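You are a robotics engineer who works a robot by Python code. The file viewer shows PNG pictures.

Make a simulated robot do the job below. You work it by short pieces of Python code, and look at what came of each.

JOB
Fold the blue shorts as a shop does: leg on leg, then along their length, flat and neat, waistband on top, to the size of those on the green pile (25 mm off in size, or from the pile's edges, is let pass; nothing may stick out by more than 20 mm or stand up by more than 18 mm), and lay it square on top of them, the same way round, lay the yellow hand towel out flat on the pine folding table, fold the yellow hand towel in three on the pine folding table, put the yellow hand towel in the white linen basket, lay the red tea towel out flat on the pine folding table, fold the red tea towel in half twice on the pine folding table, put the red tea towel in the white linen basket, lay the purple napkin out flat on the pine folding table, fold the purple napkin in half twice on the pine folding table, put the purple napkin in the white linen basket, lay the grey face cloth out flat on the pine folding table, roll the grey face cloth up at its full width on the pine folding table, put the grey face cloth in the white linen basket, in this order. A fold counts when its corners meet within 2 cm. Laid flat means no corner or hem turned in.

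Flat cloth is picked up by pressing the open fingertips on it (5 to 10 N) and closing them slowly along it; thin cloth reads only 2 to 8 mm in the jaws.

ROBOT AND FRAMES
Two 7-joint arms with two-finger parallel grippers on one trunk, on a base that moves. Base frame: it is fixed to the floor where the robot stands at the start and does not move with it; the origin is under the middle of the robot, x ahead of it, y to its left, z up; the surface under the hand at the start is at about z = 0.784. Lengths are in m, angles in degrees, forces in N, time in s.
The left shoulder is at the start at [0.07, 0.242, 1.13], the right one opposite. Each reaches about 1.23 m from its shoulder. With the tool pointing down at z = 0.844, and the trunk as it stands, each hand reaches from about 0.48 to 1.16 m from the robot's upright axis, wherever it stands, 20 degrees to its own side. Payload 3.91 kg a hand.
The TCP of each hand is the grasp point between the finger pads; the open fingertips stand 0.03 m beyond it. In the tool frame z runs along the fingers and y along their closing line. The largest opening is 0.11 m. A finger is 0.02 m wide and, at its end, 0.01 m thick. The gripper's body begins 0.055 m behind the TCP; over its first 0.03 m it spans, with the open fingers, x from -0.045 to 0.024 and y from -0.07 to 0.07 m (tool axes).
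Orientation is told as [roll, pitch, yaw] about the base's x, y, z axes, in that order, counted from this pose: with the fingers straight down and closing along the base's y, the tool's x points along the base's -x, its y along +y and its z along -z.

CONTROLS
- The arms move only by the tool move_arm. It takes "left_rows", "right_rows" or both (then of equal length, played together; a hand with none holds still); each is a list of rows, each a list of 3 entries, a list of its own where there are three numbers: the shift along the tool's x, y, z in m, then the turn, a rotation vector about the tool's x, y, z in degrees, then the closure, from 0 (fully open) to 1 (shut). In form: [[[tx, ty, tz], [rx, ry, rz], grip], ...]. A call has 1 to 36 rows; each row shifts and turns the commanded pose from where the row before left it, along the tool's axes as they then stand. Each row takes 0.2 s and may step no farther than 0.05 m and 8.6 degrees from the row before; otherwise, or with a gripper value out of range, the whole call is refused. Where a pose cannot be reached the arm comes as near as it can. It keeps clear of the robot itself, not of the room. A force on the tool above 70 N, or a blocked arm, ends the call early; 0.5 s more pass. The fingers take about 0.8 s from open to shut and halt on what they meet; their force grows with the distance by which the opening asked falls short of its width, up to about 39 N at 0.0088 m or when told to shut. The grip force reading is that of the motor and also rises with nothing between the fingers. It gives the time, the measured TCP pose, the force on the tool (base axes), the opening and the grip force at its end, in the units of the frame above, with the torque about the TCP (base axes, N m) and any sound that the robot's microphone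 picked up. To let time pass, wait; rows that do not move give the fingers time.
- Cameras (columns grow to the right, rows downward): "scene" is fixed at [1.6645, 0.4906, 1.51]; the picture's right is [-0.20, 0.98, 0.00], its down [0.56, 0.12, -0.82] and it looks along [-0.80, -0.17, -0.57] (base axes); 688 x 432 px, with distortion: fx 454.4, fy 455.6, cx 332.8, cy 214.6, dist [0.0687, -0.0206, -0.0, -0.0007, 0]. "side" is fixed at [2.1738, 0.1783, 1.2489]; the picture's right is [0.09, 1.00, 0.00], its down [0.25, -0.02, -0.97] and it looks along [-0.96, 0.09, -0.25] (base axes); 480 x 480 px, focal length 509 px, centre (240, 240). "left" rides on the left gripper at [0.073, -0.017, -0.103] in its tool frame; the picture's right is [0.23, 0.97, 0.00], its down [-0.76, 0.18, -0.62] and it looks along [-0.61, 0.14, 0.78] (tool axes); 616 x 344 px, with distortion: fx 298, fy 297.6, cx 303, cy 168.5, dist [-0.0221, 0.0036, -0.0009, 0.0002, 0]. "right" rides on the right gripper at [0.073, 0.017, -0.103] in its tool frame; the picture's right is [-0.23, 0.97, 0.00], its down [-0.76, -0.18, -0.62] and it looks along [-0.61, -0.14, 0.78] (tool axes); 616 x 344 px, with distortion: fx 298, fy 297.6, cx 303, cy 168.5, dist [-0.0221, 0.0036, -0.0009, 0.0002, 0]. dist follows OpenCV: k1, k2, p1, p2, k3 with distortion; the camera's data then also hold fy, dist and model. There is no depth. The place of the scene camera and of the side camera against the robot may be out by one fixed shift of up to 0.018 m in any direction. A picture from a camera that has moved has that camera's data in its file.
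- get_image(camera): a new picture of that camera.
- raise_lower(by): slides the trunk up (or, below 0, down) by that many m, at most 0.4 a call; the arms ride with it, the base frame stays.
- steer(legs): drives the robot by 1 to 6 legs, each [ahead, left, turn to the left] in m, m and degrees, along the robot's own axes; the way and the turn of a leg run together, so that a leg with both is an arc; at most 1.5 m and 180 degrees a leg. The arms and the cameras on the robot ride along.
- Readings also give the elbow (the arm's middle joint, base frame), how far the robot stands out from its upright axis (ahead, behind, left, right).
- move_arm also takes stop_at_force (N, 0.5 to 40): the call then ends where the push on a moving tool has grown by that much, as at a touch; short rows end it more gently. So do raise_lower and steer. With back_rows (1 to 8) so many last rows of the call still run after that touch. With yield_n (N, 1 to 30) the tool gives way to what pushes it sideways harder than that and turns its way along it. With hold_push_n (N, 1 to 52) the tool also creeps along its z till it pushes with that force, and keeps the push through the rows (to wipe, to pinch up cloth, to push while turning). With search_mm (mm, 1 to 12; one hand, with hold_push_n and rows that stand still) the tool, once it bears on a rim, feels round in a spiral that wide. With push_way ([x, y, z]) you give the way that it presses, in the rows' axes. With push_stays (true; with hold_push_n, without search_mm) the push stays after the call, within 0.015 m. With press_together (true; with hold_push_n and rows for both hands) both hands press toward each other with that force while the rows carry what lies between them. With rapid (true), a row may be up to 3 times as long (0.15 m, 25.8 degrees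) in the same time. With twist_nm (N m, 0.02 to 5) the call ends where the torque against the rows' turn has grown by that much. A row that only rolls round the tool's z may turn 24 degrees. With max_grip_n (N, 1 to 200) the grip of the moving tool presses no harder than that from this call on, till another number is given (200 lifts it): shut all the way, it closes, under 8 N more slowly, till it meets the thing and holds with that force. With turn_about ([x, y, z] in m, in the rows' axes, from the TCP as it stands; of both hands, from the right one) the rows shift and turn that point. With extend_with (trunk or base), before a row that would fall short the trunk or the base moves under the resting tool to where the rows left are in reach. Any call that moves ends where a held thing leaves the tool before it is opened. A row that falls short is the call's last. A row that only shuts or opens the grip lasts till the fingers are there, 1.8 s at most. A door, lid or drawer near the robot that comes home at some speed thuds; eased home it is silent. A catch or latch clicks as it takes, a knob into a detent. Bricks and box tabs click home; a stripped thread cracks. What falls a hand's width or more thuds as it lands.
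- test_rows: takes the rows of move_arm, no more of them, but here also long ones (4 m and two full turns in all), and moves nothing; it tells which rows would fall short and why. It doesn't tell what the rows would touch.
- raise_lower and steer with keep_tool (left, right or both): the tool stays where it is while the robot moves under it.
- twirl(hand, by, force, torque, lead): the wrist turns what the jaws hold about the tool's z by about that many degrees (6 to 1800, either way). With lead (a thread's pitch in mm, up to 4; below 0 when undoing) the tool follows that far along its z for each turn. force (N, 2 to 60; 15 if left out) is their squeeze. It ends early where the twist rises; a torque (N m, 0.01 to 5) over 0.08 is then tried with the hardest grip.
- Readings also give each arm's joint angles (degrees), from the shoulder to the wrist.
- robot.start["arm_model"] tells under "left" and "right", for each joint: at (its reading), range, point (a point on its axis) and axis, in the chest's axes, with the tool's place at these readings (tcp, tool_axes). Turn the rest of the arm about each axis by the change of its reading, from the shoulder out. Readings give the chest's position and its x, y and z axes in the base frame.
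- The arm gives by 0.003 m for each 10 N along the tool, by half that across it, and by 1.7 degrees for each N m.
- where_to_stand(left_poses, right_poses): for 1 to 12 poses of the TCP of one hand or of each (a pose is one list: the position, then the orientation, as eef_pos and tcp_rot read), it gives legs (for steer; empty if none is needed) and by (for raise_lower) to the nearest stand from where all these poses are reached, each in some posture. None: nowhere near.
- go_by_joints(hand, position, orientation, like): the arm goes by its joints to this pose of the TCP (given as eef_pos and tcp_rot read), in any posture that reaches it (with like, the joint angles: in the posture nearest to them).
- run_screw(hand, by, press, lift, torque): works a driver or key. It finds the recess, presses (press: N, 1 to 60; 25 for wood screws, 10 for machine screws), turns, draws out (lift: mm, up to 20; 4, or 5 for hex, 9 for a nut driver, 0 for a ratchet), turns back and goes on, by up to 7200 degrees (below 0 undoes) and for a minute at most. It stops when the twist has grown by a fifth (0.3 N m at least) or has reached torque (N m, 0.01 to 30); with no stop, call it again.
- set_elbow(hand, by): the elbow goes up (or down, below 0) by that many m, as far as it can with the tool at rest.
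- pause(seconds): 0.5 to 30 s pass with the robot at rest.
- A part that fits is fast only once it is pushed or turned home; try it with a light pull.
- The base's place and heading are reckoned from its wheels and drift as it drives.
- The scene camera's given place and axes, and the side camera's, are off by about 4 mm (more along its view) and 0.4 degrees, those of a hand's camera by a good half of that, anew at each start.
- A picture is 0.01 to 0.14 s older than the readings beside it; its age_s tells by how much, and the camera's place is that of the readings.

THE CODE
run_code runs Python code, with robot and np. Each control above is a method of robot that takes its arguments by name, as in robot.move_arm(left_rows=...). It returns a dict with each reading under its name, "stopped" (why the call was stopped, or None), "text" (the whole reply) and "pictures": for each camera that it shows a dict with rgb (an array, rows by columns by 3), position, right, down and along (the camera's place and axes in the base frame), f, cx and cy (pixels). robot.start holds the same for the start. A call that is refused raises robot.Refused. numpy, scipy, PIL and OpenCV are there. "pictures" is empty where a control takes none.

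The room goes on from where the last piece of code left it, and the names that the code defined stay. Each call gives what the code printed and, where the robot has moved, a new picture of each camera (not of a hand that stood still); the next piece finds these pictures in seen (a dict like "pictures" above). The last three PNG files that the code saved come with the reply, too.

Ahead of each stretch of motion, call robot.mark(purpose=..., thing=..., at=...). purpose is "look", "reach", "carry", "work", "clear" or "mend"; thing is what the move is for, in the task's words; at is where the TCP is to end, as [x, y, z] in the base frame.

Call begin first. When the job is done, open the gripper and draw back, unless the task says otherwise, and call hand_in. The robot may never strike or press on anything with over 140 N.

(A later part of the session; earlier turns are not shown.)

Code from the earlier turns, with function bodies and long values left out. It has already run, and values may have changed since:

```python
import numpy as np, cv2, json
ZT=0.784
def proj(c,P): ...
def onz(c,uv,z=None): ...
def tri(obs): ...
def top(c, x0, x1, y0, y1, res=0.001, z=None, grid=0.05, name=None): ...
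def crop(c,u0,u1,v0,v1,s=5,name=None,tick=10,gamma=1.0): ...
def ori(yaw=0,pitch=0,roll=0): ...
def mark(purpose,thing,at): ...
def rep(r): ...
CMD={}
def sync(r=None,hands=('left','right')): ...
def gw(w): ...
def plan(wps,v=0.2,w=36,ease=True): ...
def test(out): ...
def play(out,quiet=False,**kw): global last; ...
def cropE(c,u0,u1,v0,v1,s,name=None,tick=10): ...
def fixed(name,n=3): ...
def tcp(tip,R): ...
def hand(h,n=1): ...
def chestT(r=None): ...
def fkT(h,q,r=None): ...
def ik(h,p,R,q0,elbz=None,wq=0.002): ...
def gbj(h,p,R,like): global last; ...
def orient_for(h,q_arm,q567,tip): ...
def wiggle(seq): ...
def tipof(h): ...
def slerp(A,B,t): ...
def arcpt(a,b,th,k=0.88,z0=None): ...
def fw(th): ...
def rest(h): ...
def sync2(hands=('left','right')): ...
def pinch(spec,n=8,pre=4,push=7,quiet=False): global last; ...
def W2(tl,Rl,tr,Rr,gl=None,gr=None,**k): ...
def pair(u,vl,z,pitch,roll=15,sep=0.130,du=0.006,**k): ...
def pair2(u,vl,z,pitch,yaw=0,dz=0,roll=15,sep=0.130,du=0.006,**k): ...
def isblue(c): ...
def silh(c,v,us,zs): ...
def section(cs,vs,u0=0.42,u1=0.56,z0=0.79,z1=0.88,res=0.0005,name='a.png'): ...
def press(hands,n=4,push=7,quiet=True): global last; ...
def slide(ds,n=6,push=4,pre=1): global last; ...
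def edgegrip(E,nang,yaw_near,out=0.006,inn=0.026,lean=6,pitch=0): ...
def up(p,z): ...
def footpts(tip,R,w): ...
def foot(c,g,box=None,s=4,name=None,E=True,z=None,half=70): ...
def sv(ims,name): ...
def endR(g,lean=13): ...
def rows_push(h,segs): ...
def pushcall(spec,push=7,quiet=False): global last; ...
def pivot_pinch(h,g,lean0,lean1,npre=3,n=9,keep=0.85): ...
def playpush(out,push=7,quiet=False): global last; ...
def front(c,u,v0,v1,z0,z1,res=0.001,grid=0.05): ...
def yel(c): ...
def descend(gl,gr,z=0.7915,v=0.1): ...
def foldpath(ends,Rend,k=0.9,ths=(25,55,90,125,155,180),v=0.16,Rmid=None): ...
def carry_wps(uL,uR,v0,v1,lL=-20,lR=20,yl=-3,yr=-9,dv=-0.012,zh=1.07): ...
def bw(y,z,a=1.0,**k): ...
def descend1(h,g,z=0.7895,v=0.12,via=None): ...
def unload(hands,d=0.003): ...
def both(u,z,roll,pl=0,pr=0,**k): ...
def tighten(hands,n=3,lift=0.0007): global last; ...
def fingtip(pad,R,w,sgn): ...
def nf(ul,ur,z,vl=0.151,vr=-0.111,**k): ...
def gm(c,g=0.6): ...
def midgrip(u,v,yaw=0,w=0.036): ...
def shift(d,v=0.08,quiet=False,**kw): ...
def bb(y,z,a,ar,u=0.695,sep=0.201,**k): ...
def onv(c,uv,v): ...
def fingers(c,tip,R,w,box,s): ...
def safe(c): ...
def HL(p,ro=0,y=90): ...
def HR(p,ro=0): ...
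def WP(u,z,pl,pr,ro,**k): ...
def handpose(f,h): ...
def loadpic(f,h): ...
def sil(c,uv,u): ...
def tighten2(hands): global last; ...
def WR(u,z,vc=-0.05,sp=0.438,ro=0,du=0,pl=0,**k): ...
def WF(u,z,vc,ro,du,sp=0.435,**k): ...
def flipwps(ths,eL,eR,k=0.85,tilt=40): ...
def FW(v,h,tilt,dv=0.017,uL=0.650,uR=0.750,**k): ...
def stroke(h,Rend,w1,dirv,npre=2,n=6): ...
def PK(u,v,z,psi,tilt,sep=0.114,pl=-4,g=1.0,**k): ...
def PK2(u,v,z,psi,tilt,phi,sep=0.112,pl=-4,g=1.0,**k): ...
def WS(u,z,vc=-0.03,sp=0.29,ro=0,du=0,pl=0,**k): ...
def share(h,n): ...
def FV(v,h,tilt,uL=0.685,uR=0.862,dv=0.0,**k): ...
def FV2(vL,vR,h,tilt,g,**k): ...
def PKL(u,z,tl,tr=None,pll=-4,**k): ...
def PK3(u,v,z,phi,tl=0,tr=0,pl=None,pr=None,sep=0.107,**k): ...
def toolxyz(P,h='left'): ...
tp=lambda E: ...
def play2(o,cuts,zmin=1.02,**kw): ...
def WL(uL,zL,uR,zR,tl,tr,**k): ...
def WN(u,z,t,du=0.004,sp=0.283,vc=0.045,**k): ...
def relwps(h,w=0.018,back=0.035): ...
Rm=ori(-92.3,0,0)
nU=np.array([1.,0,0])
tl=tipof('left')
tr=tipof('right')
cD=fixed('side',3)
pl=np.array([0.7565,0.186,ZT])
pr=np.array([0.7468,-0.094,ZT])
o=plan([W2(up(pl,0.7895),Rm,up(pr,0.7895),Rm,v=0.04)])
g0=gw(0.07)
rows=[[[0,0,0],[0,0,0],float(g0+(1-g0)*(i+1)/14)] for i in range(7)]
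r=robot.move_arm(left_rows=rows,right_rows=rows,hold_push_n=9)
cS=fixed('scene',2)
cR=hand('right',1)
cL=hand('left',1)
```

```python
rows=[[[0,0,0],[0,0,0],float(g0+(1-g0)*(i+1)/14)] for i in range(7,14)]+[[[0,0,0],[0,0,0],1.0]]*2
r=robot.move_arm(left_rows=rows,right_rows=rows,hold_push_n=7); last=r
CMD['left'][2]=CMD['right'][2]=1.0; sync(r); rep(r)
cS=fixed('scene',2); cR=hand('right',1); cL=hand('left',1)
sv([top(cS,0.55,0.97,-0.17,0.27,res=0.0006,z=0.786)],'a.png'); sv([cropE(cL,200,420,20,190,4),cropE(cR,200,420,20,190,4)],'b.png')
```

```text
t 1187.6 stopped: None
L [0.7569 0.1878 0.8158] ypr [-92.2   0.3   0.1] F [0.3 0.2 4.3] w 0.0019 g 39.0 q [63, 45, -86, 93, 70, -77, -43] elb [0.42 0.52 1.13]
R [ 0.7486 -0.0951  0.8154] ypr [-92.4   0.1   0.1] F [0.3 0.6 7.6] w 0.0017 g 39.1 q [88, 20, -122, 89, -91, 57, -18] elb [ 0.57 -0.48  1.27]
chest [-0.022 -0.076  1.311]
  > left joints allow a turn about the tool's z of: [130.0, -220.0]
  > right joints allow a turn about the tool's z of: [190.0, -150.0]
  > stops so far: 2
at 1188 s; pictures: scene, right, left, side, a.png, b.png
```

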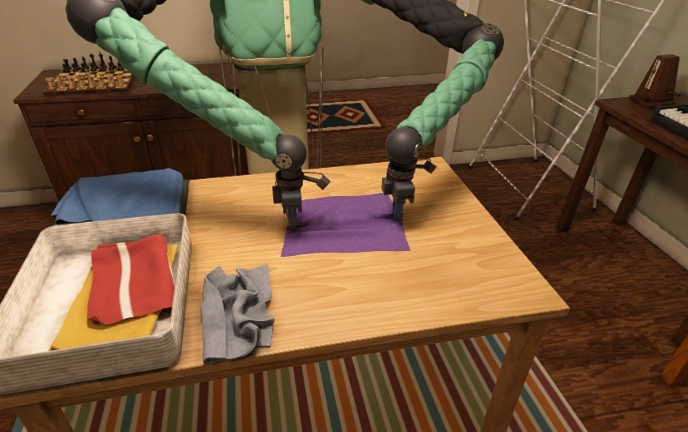

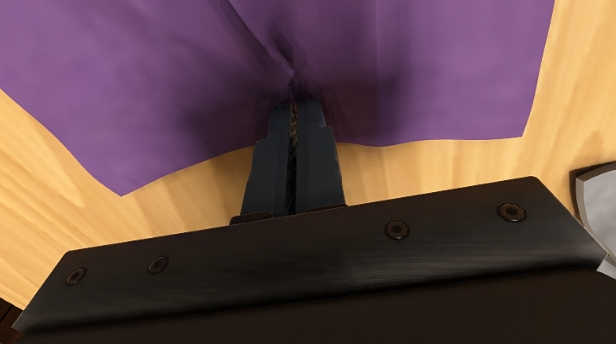

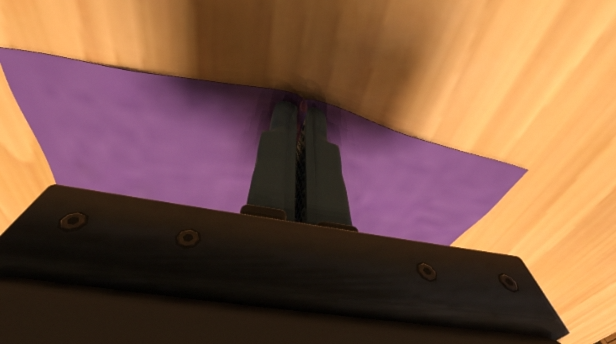

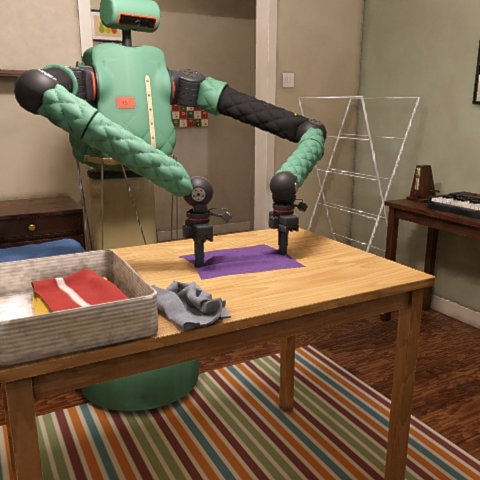

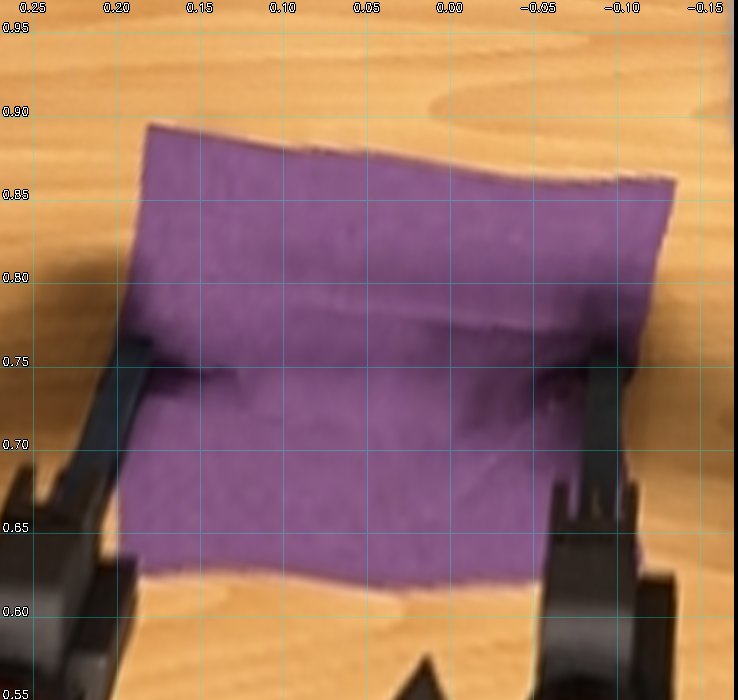

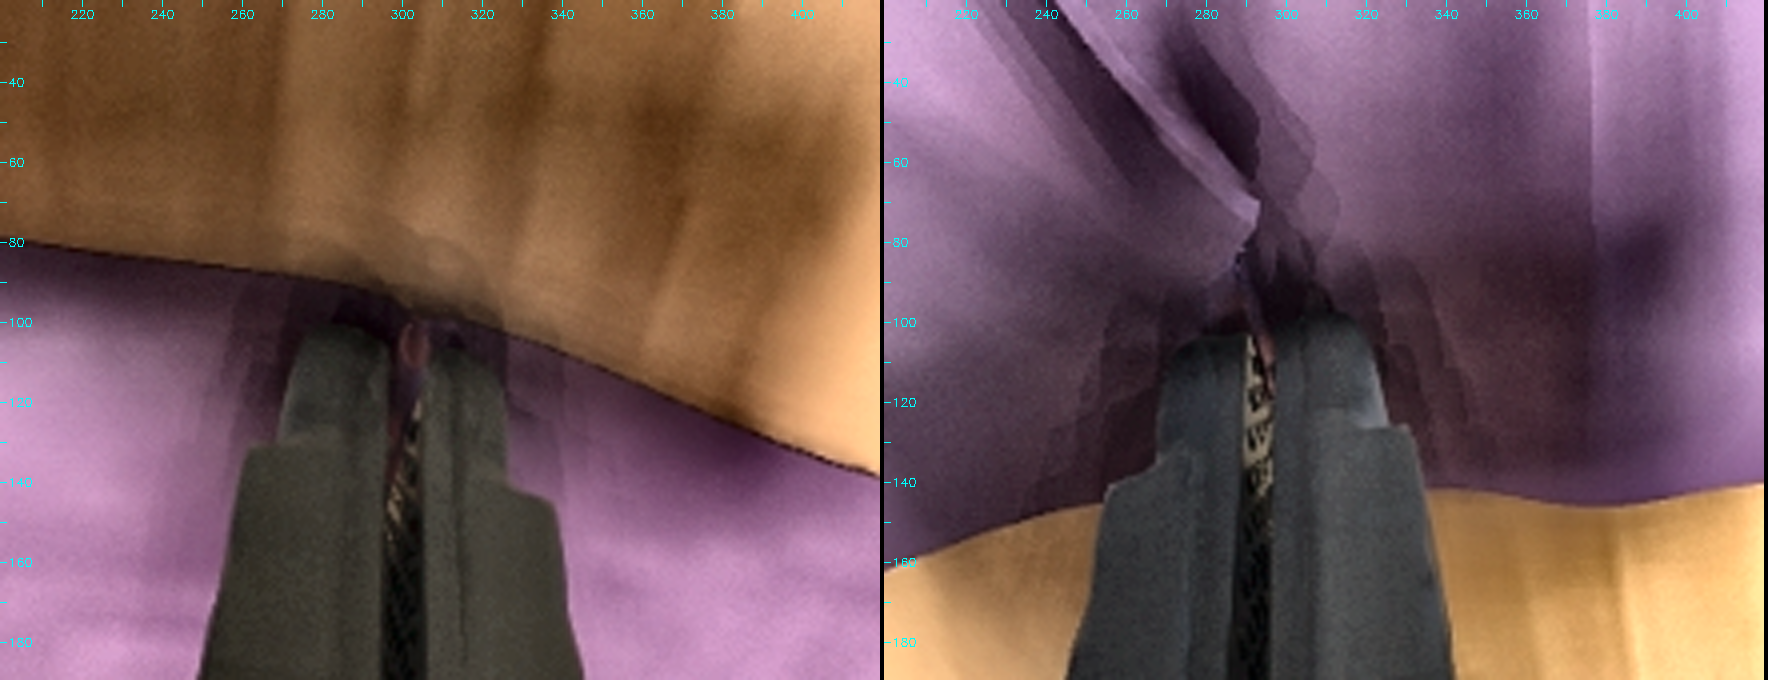

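```python
for nm,c,px in [('L far',cL,(527.5,170)),('R far',cR,(522.5,136.5)),('R near',cR,(121,196))]:
    print(nm,onz(c,[px],0.786).round(4))
sync2(); tl=tipof('left'); tr=tipof('right'); dl=(tl-tr)/np.linalg.norm(tl-tr)
mark('work','purple napkin',[0.79,-0.095,1.0])
o=plan([W2(tl+[0,0,0.03],Rm,tr+[0,0,0.03],Rm,1.0,1.0,v=0.06),W2(tl+[0.01,0.001,0.11],Rm,tr+[0.013,-0.001,0.11],Rm),W2([0.80,0.189,0.965],ori(-90,0,0),[0.80,-0.096,0.965],ori(-90,0,0))],v=0.1)
print(test(o)); r=play(o,max_grip_n=12)
cS=fixed('scene',2); cD=fixed('side',2); cR=hand('right',1); cL=hand('left',1)
sv([crop(cS,265,445,140,260,5,gamma=0.55),crop(cD,180,320,175,275,5,gamma=0.55)],'a.png'); sv([cropE(cL,200,420,0,190,4),cropE(cR,200,420,0,190,4)],'b.png')
```

```text
L far [0.8934 0.1812 0.786 ]
R far [ 0.86   -0.1383  0.786 ]
R near [ 0.6275 -0.118   0.786 ]
every row is in reach
t 1190.5 stopped: None
L [0.8016 0.1895 0.9899] ypr [-90.1   0.   -0.4] F [0.4 0.2 0.3] w 0.0022 g 12.2 q [73, 46, -80, 94, 78, -89, -43] elb [0.44 0.53 1.2 ]
R [ 0.7998 -0.0936  0.9922] ypr [-89.8  -0.2  -0. ] F [-0.3 -1.2  0.1] w 0.0018 g 12.1 q [98, 23, -116, 89, -82, 68, -26] elb [ 0.56 -0.5   1.36]
chest [-0.02  -0.076  1.312]
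  > left joints allow a turn about the tool's z of: [130.0, -220.0]
  > right joints allow a turn about the tool's z of: [210.0, -140.0]
  > stops so far: 2
  ! off left [ 0.0016  0.0005 -0.0051] 0.4
  ! off right [-0.0002  0.0024 -0.0028] 0.3
at 1192 s; pictures: scene, right, left, side, a.png, b.png
```

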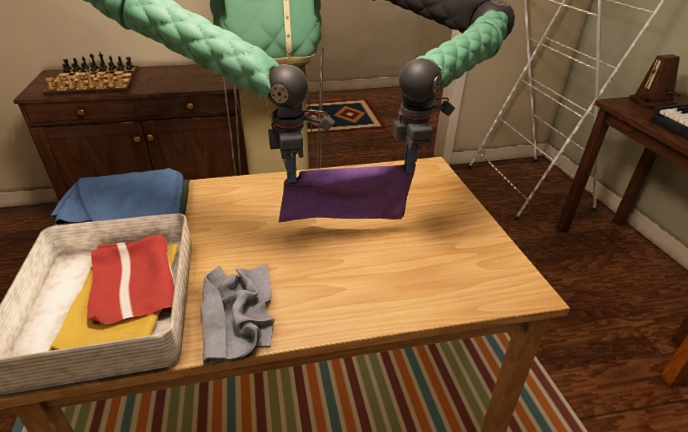

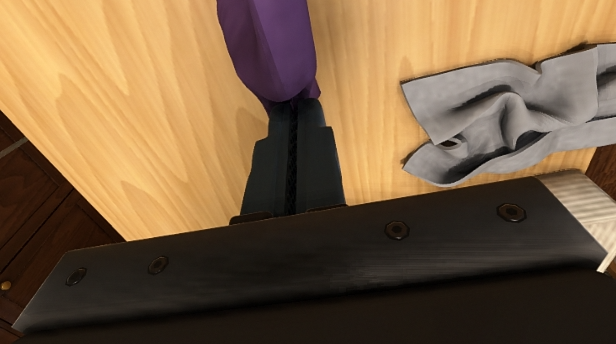

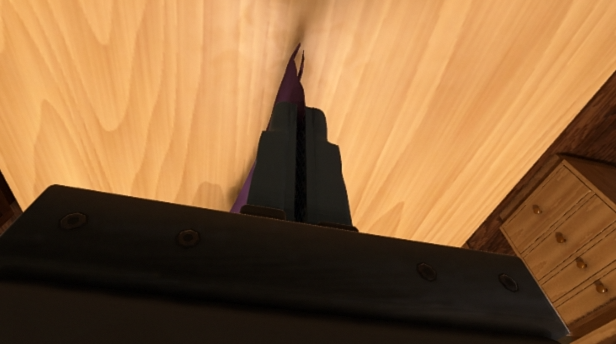

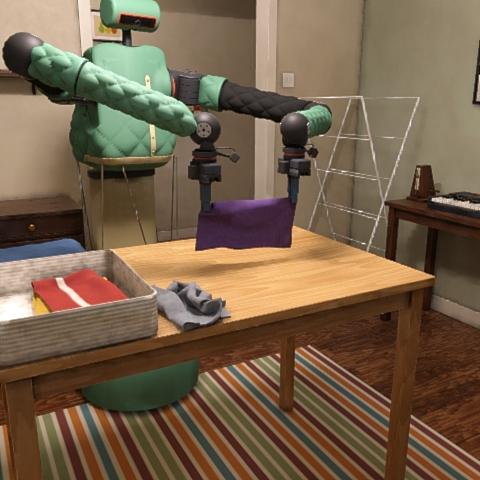

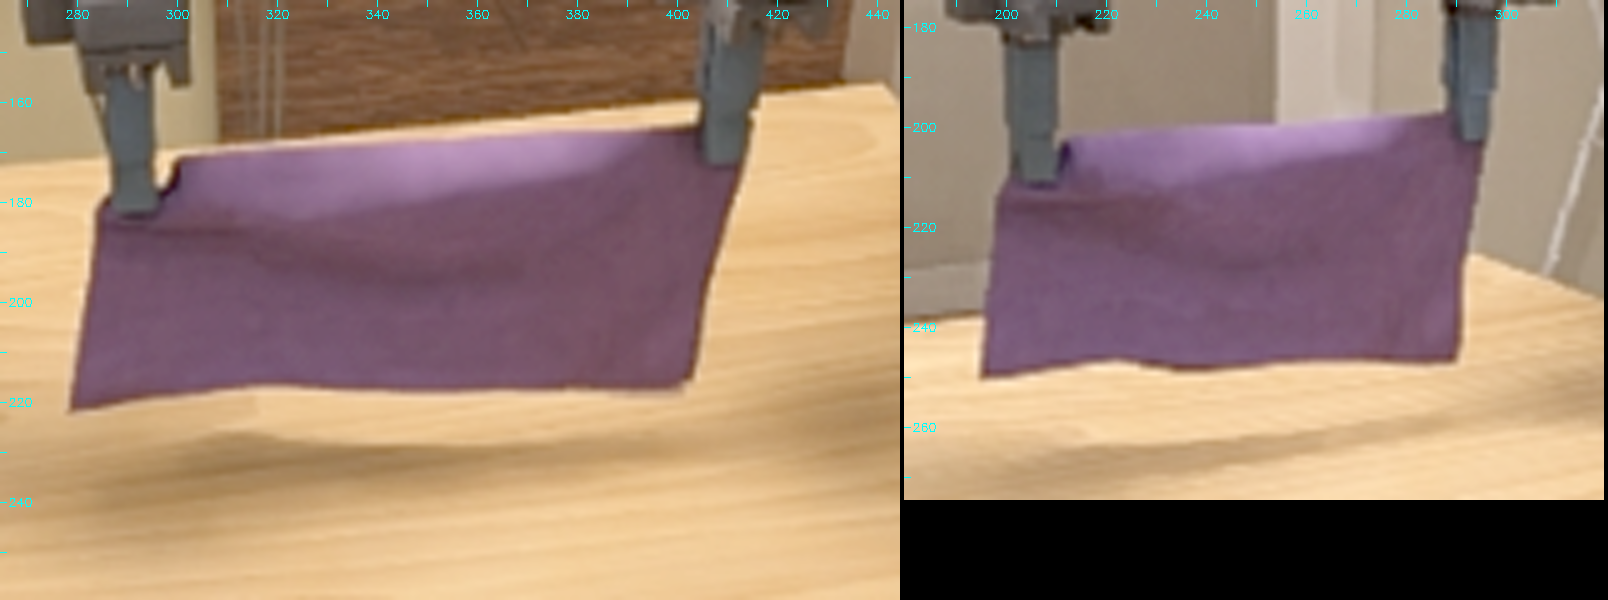

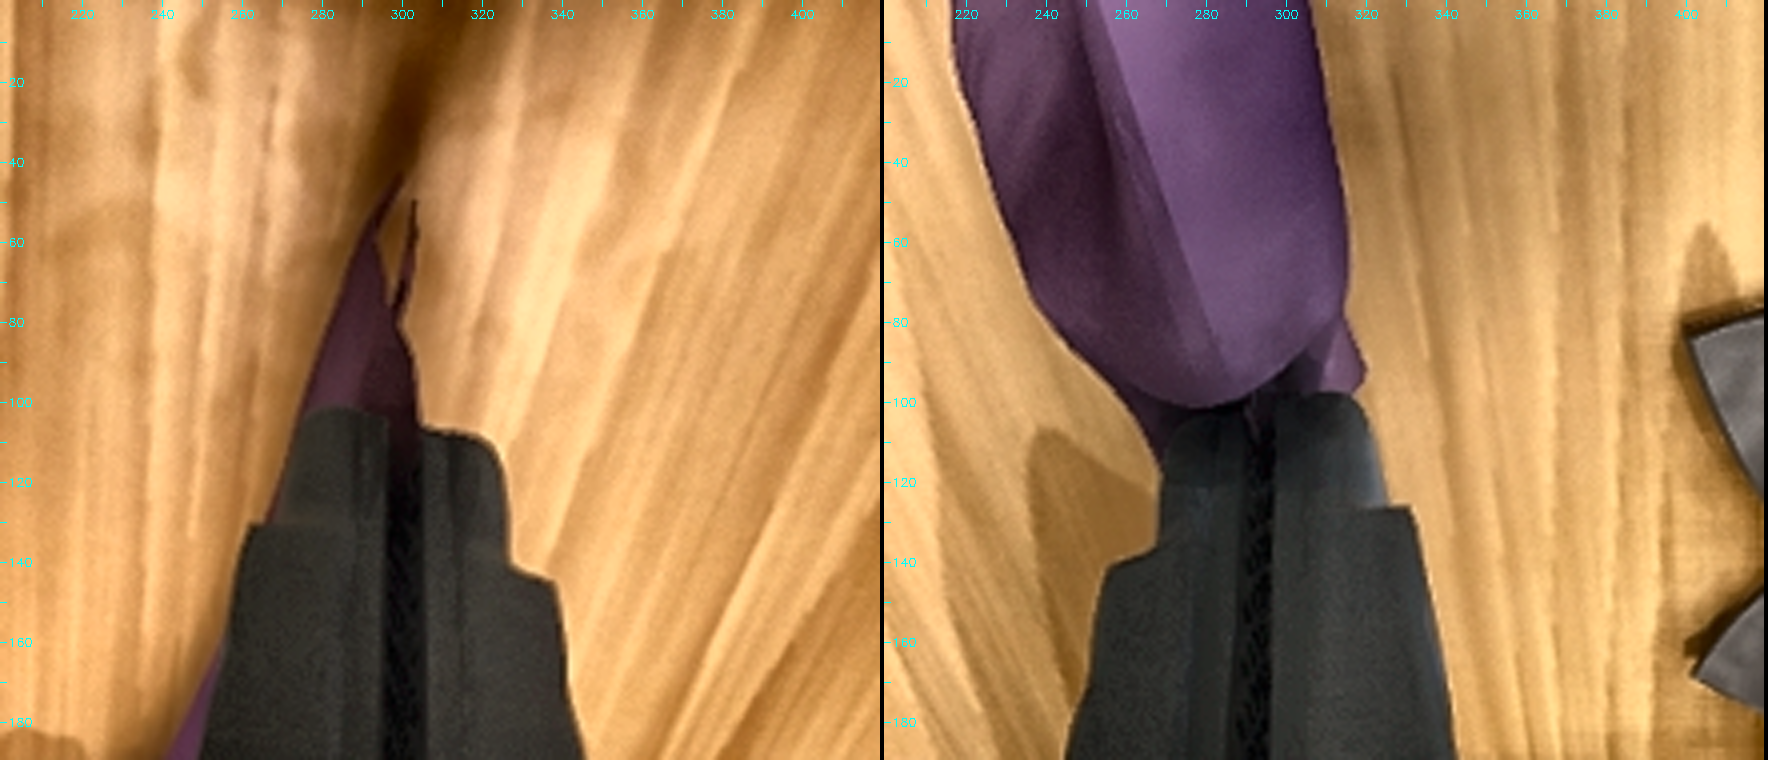

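```python
cS=fixed('scene',6); cD=fixed('side',6); cR=hand('right',3); cL=hand('left',3); sync2()
sv([cropE(cS,270,330,160,230,11),cropE(cD,188,230,195,258,12)],'a.png')
for a,b in [((278.8,221.5),(195,250.5)),((403,215),(290.5,246.5)),((300,171),(213,202))]:
    P,e=tri([(cS,a),(cD,b)]); print(a,P.round(3),e,proj(cR,P).round(0),proj(cL,P).round(0))
print(tipof('left'),tipof('right'))
crop(cR,230,340,50,140,9,'b.png',gamma=0.5)
```

```text
(278.8, 221.5) [ 0.807 -0.13   0.85 ] [[0.1, 0.1], [-0.1, -0.1]] [317.  89.] [256. 272.]
(403, 215) [0.789 0.196 0.816] [[0.3, 0.3], [-0.3, -0.1]] [   nan -1646.] [290.  30.]
(300, 171) [ 0.801 -0.072  0.982] [[0.3, 0.3], [-0.3, -0.2]] [289.  94.] [241. 356.]
[0.8004307  0.19014744 0.96144312] [ 0.79963944 -0.09464724  0.95972945]
at 1192 s; pictures: a.png, b.png
```

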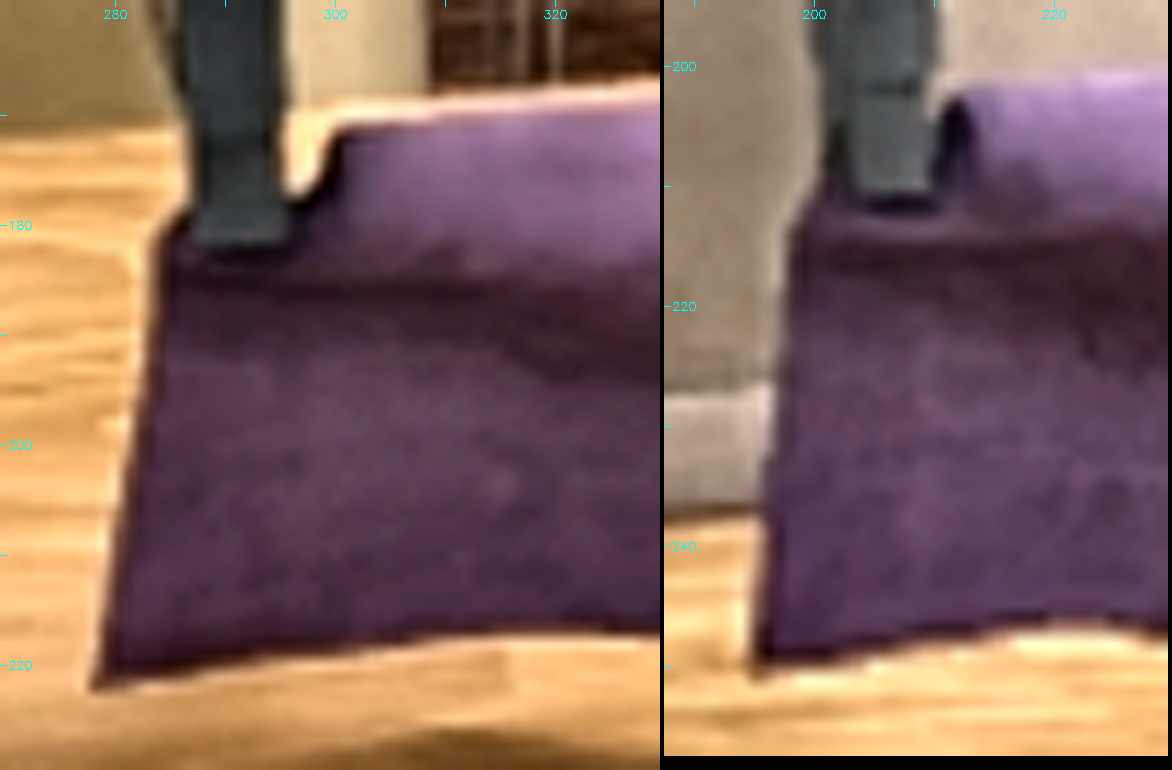

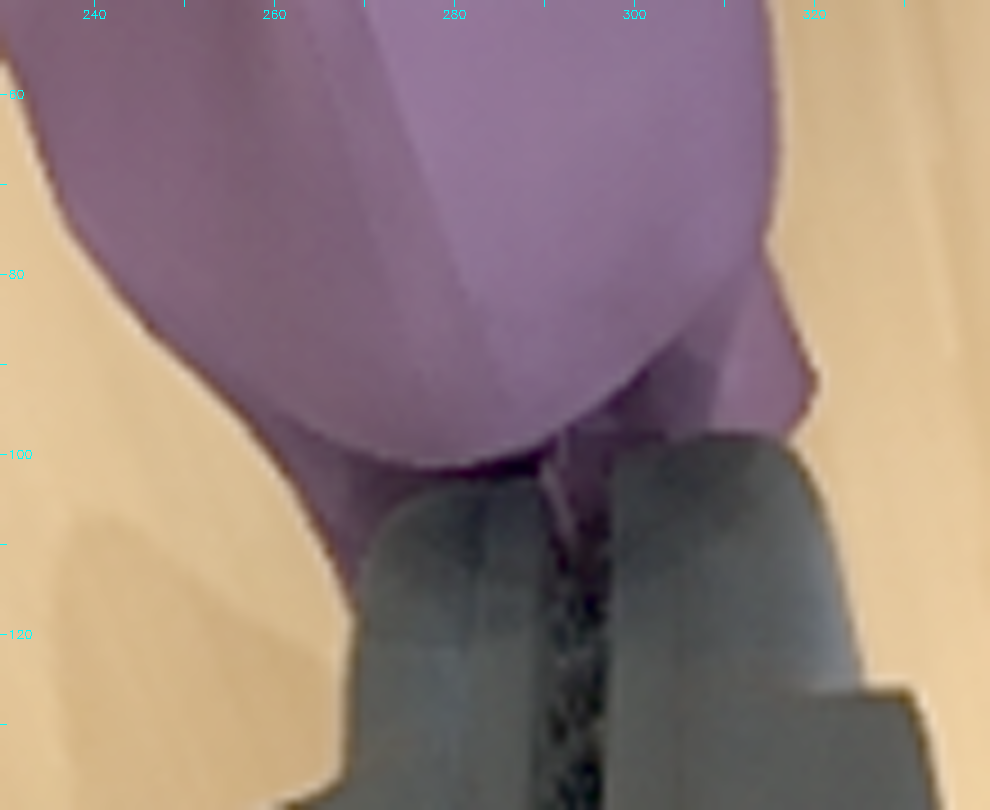

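```python
def WH(uL,zL,uR,zR,t,**k): return W2([uL,0.189,zL],ori(-90,0,t),[uR,-0.096,zR],ori(-90,0,t),1.0,1.0,**k)
mark('work','purple napkin',[0.72,-0.096,0.82])
o=plan([WH(0.885,0.95,0.885,0.922,0,v=0.08),WH(0.88,0.928,0.88,0.898,3,v=0.05),WH(0.845,0.908,0.845,0.878,12),WH(0.785,0.865,0.785,0.838,26),WH(0.742,0.822,0.75,0.808,38,v=0.08),WH(0.712,0.797,0.735,0.797,45,v=0.06)],v=0.1)
print(test(o)); r=play2(o,[],1.03)
cS=fixed('scene',3); cD=fixed('side',2); cR=hand('right',1); cL=hand('left',1)
sv([crop(cS,265,430,170,270,6,gamma=0.6),top(cS,0.65,0.93,-0.17,0.27,res=0.0008,z=0.788)],'a.png'); sv([cropE(cL,200,520,0,170,3),cropE(cR,200,520,0,170,3)],'b.png')
```

```text
every row is in reach
t 1197.6 stopped: None
L [0.6914 0.1866 0.8179] ypr [-89.8  -0.1  45. ] F [-0.8 -0.2 -0.2] w 0.0022 g 12.6 q [51, 56, -86, 115, 11, -60, -8] elb [0.32 0.59 1.1 ]
R [ 0.7139 -0.0958  0.8215] ypr [-89.8  -0.1  44.9] F [-0.   0.5 -0.3] w 0.0018 g 12.2 q [87, 22, -129, 107, -157, 66, 29] elb [ 0.57 -0.49  1.26]
chest [-0.022 -0.075  1.313]
  > left joints allow a turn about the tool's z of: [200.0, -270.0]
  > right joints allow a turn about the tool's z of: [160.0, -220.0]
  > stops so far: 2
  ! off left [ 0.0006 -0.0024 -0.0003] 0.2
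  ! off right [0.0001 0.0002 0.0033] 0.2
at 1198 s; pictures: scene, right, left, side, a.png, b.png
```

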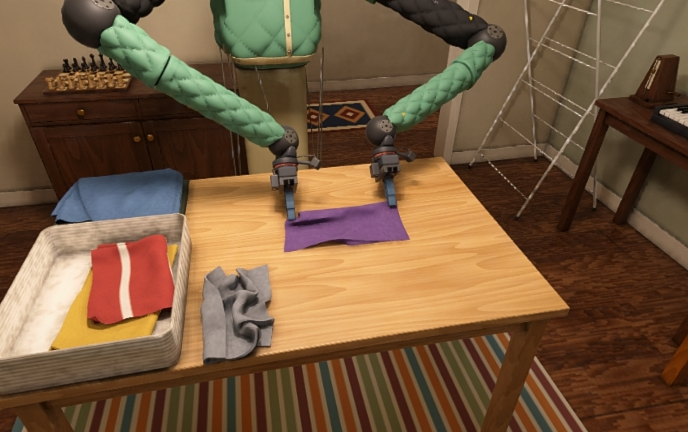

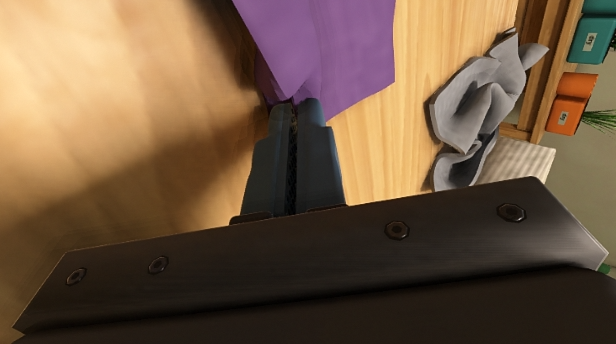

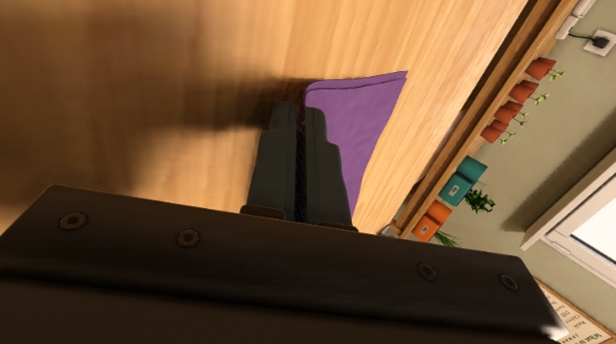

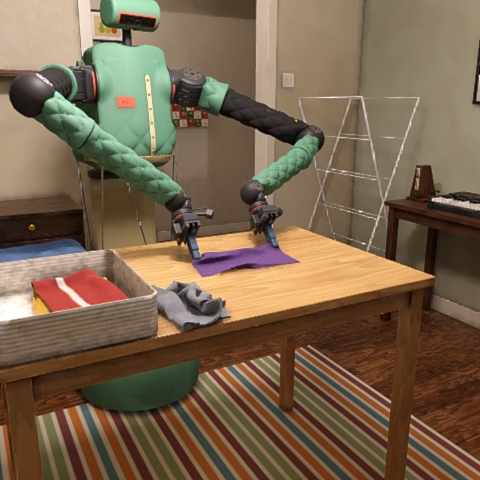

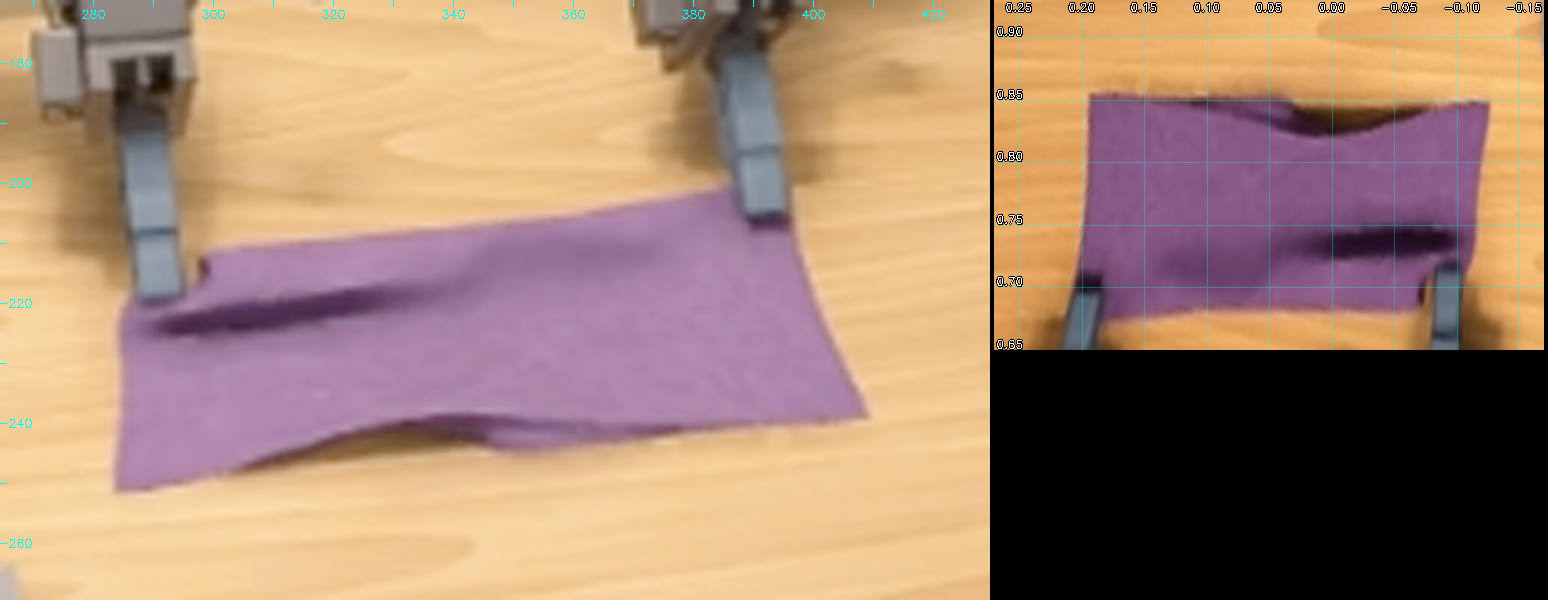

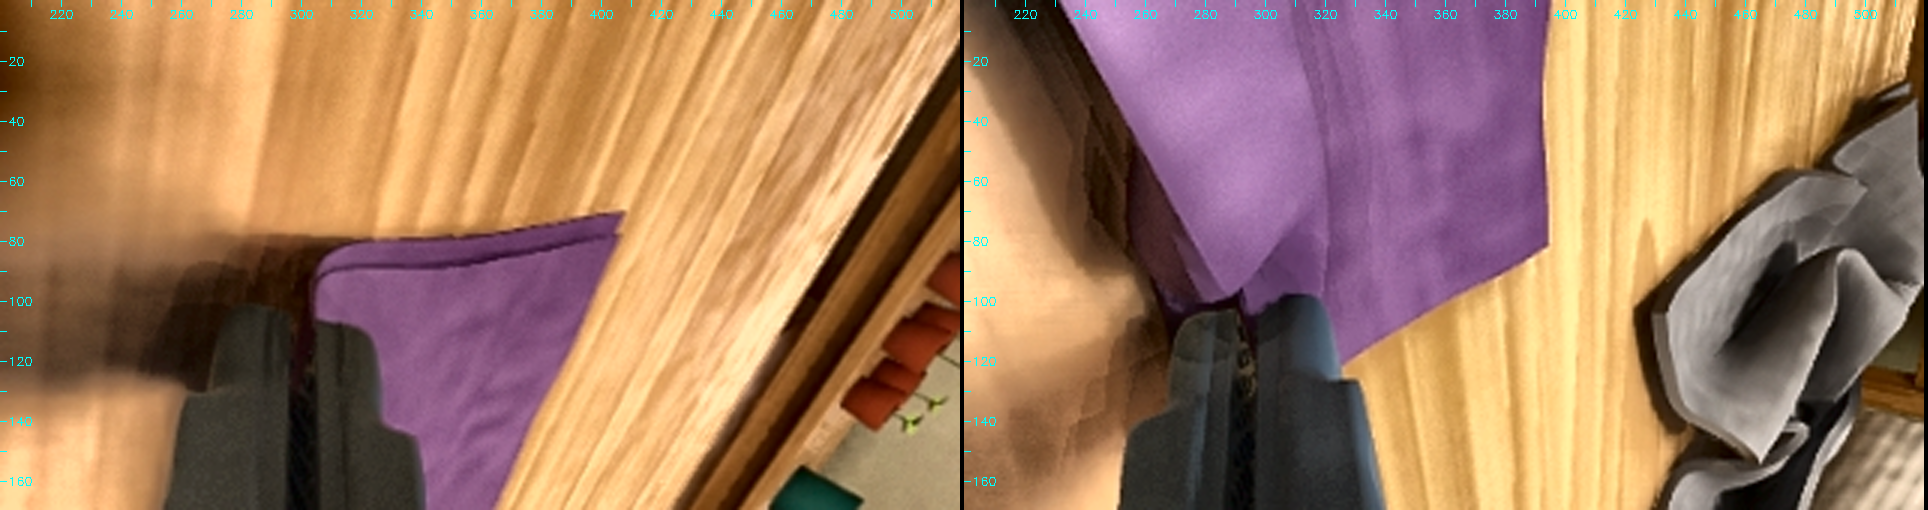

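```python
mark('mend','purple napkin',[0.90,-0.096,0.98])
o=plan([WH(0.74,0.83,0.755,0.825,40),WH(0.82,0.91,0.825,0.90,30),WH(0.90,0.965,0.905,0.95,25)],v=0.12)
print(test(o)); r=play2(o,[],1.03)
cS=fixed('scene',2); cD=fixed('side',2); cR=hand('right',1); cL=hand('left',1)
sv([crop(cS,275,455,175,285,5,gamma=0.55),crop(cD,195,335,190,285,5,gamma=0.55)],'a.png'); sv([cropE(cL,200,420,0,190,4),cropE(cR,200,420,0,190,4)],'b.png')
```

```text
every row is in reach
t 1200.4 stopped: None
L [0.8881 0.1877 0.9904] ypr [-89.9   0.   25.1] F [-0.7 -0.8  0. ] w 0.0022 g 11.9 q [72, 45, -81, 93, 58, -71, -40] elb [0.44 0.52 1.19]
R [ 0.894  -0.0976  0.979 ] ypr [-89.9   0.3  25.2] F [ 0.3  0.3 -0.2] w 0.0018 g 13.1 q [100, 20, -122, 86, -106, 52, -13] elb [ 0.57 -0.47  1.38]
chest [-0.02  -0.076  1.311]
  > left joints allow a turn about the tool's z of: [140.0, -280.0]
  > right joints allow a turn about the tool's z of: [220.0, -160.0]
  > stops so far: 2
  ! off right [ 0.0017 -0.0016  0.0018] 0.4
at 1202 s; pictures: scene, right, left, side, a.png, b.png
```

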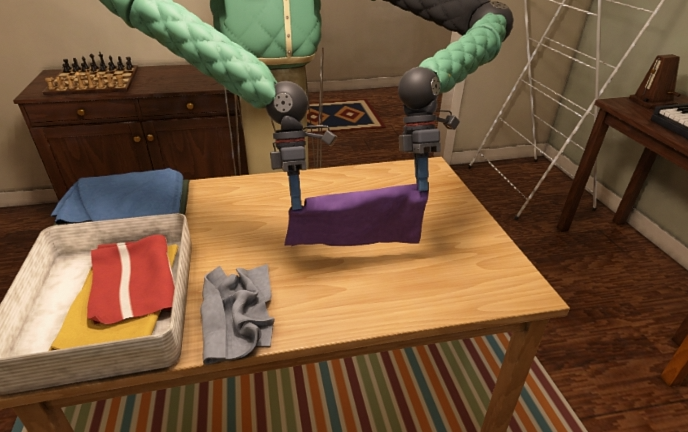

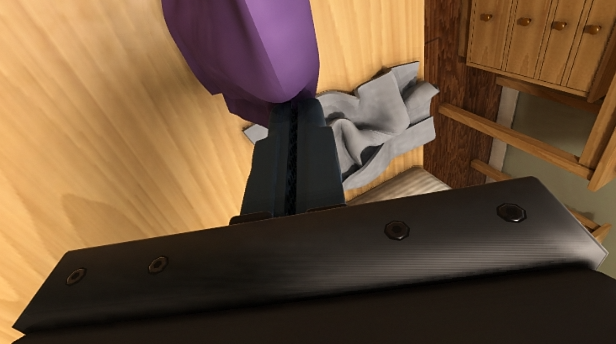

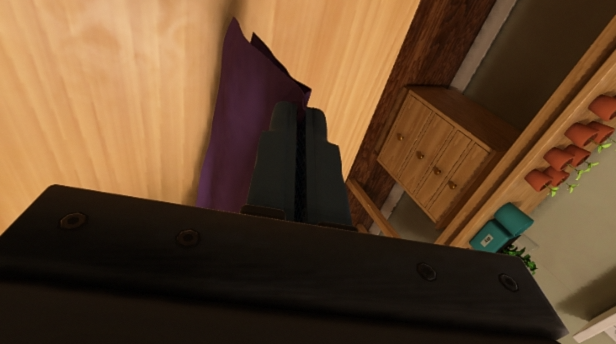

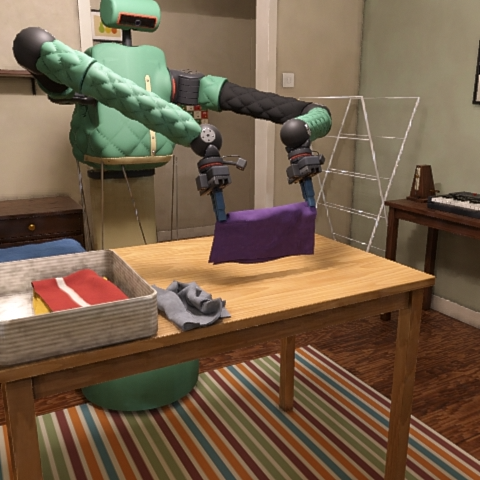

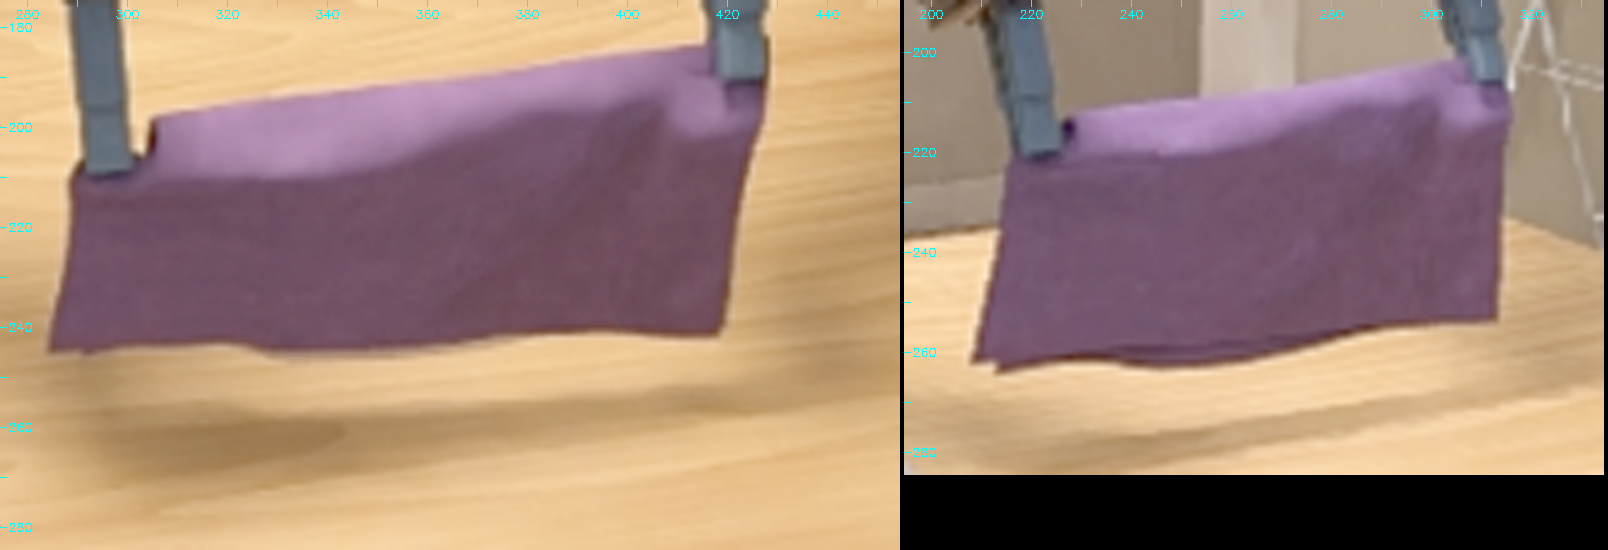

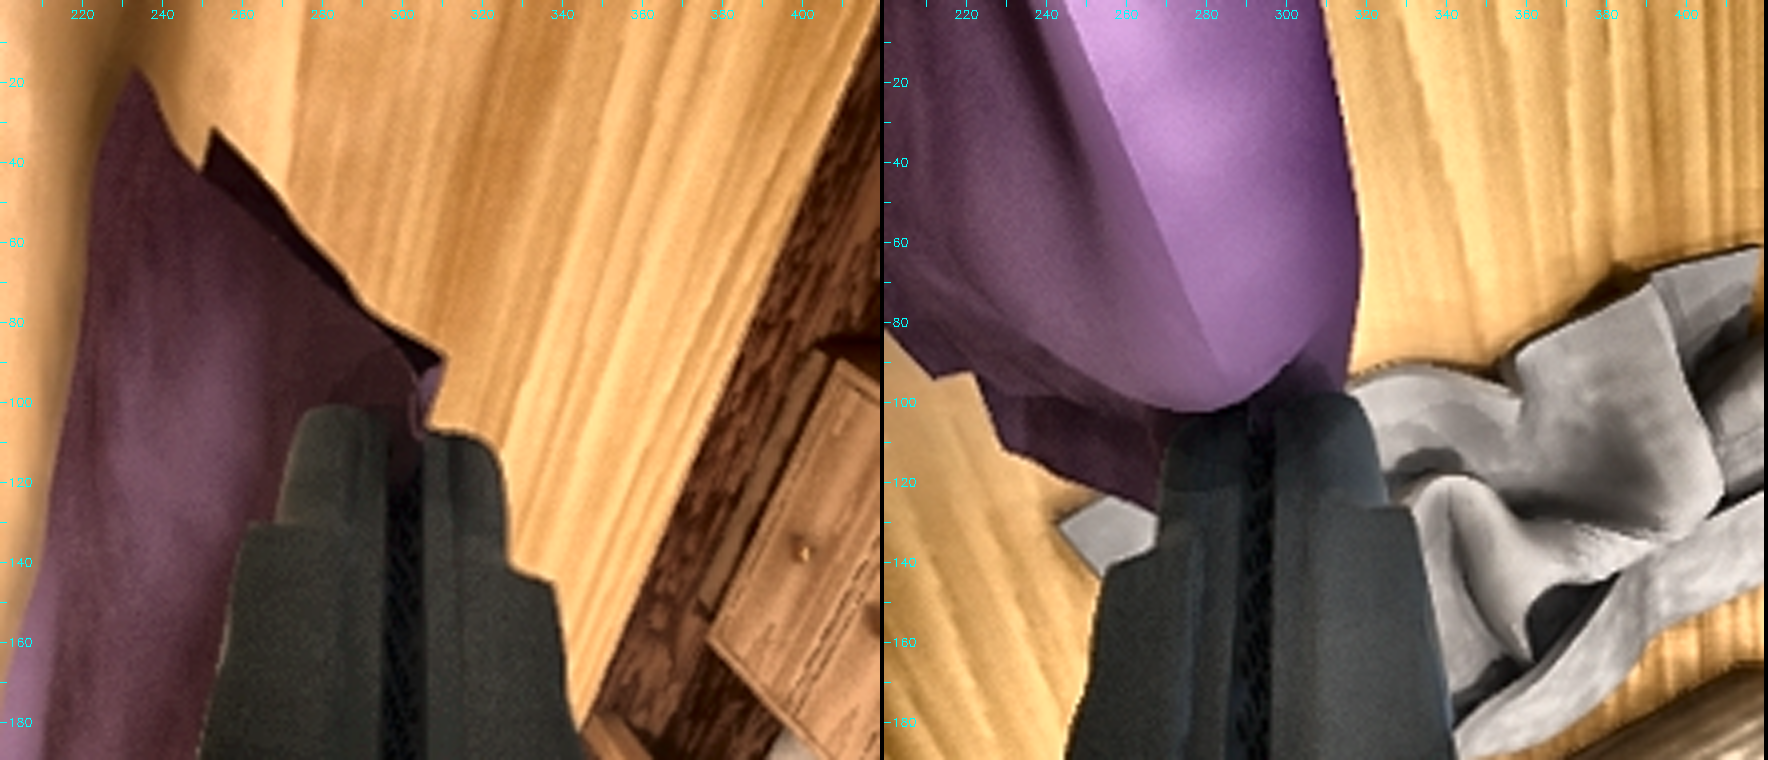

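```python
cS=fixed('scene',5); cD=fixed('side',5); cR=hand('right',2); cL=hand('left',2); sync2()
print(tipof('left').round(3),tipof('right').round(3))
sv([cropE(cS,275,430,225,255,9),],'a.png'); sv([cropE(cD,200,320,245,272,12)],'c.png')
for nm,obs in [('Rfar',[(cS,(284.5,244.7)),(cD,(208.3,262)),(cR,(230,111))]),('Rnear',[(cS,(291,245)),(cD,(213,264))]),('Lfar',[(cS,(418.5,241.5)),(cD,(313,253.3)),(cL,(252.5,31))]),('mid',[(cS,(340,246.5)),(cD,(248,263))])]:
    P,e=tri(obs); print(nm,P.round(3),e,proj(cR,P).round(0),proj(cL,P).round(0))
for z in (0.815,0.825,0.835): print(onz(cL,[(233,17)],z).round(3),onz(cR,[(212,94)],z).round(3))
crop(cR,150,330,0,140,6,'b.png',gamma=0.5)
```

```text
[0.899 0.188 0.964] [ 0.906 -0.096  0.952]
Rfar [ 0.884 -0.125  0.838] [[-0.2, 0.1], [-0.5, -0.3], [-0.2, -2.1]] [230. 109.] [203. 264.]
Rnear [ 0.877 -0.108  0.828] [[0.4, 0.4], [-0.4, -0.3]] [211.  90.] [196. 252.]
Lfar [0.918 0.191 0.829] [[-0.3, 0.3], [-0.0, -0.3], [0.1, -0.9]] [   nan -2332.] [253.  30.]
mid [0.875 0.006 0.811] [[-1.5, -1.2], [1.4, 0.9]] [134. -76.] [193. 184.]
[0.905 0.195 0.815] [ 0.877 -0.116  0.815]
[0.902 0.198 0.825] [ 0.876 -0.112  0.825]
[0.899 0.2   0.835] [ 0.876 -0.109  0.835]
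at 1202 s; pictures: a.png, c.png, b.png
```

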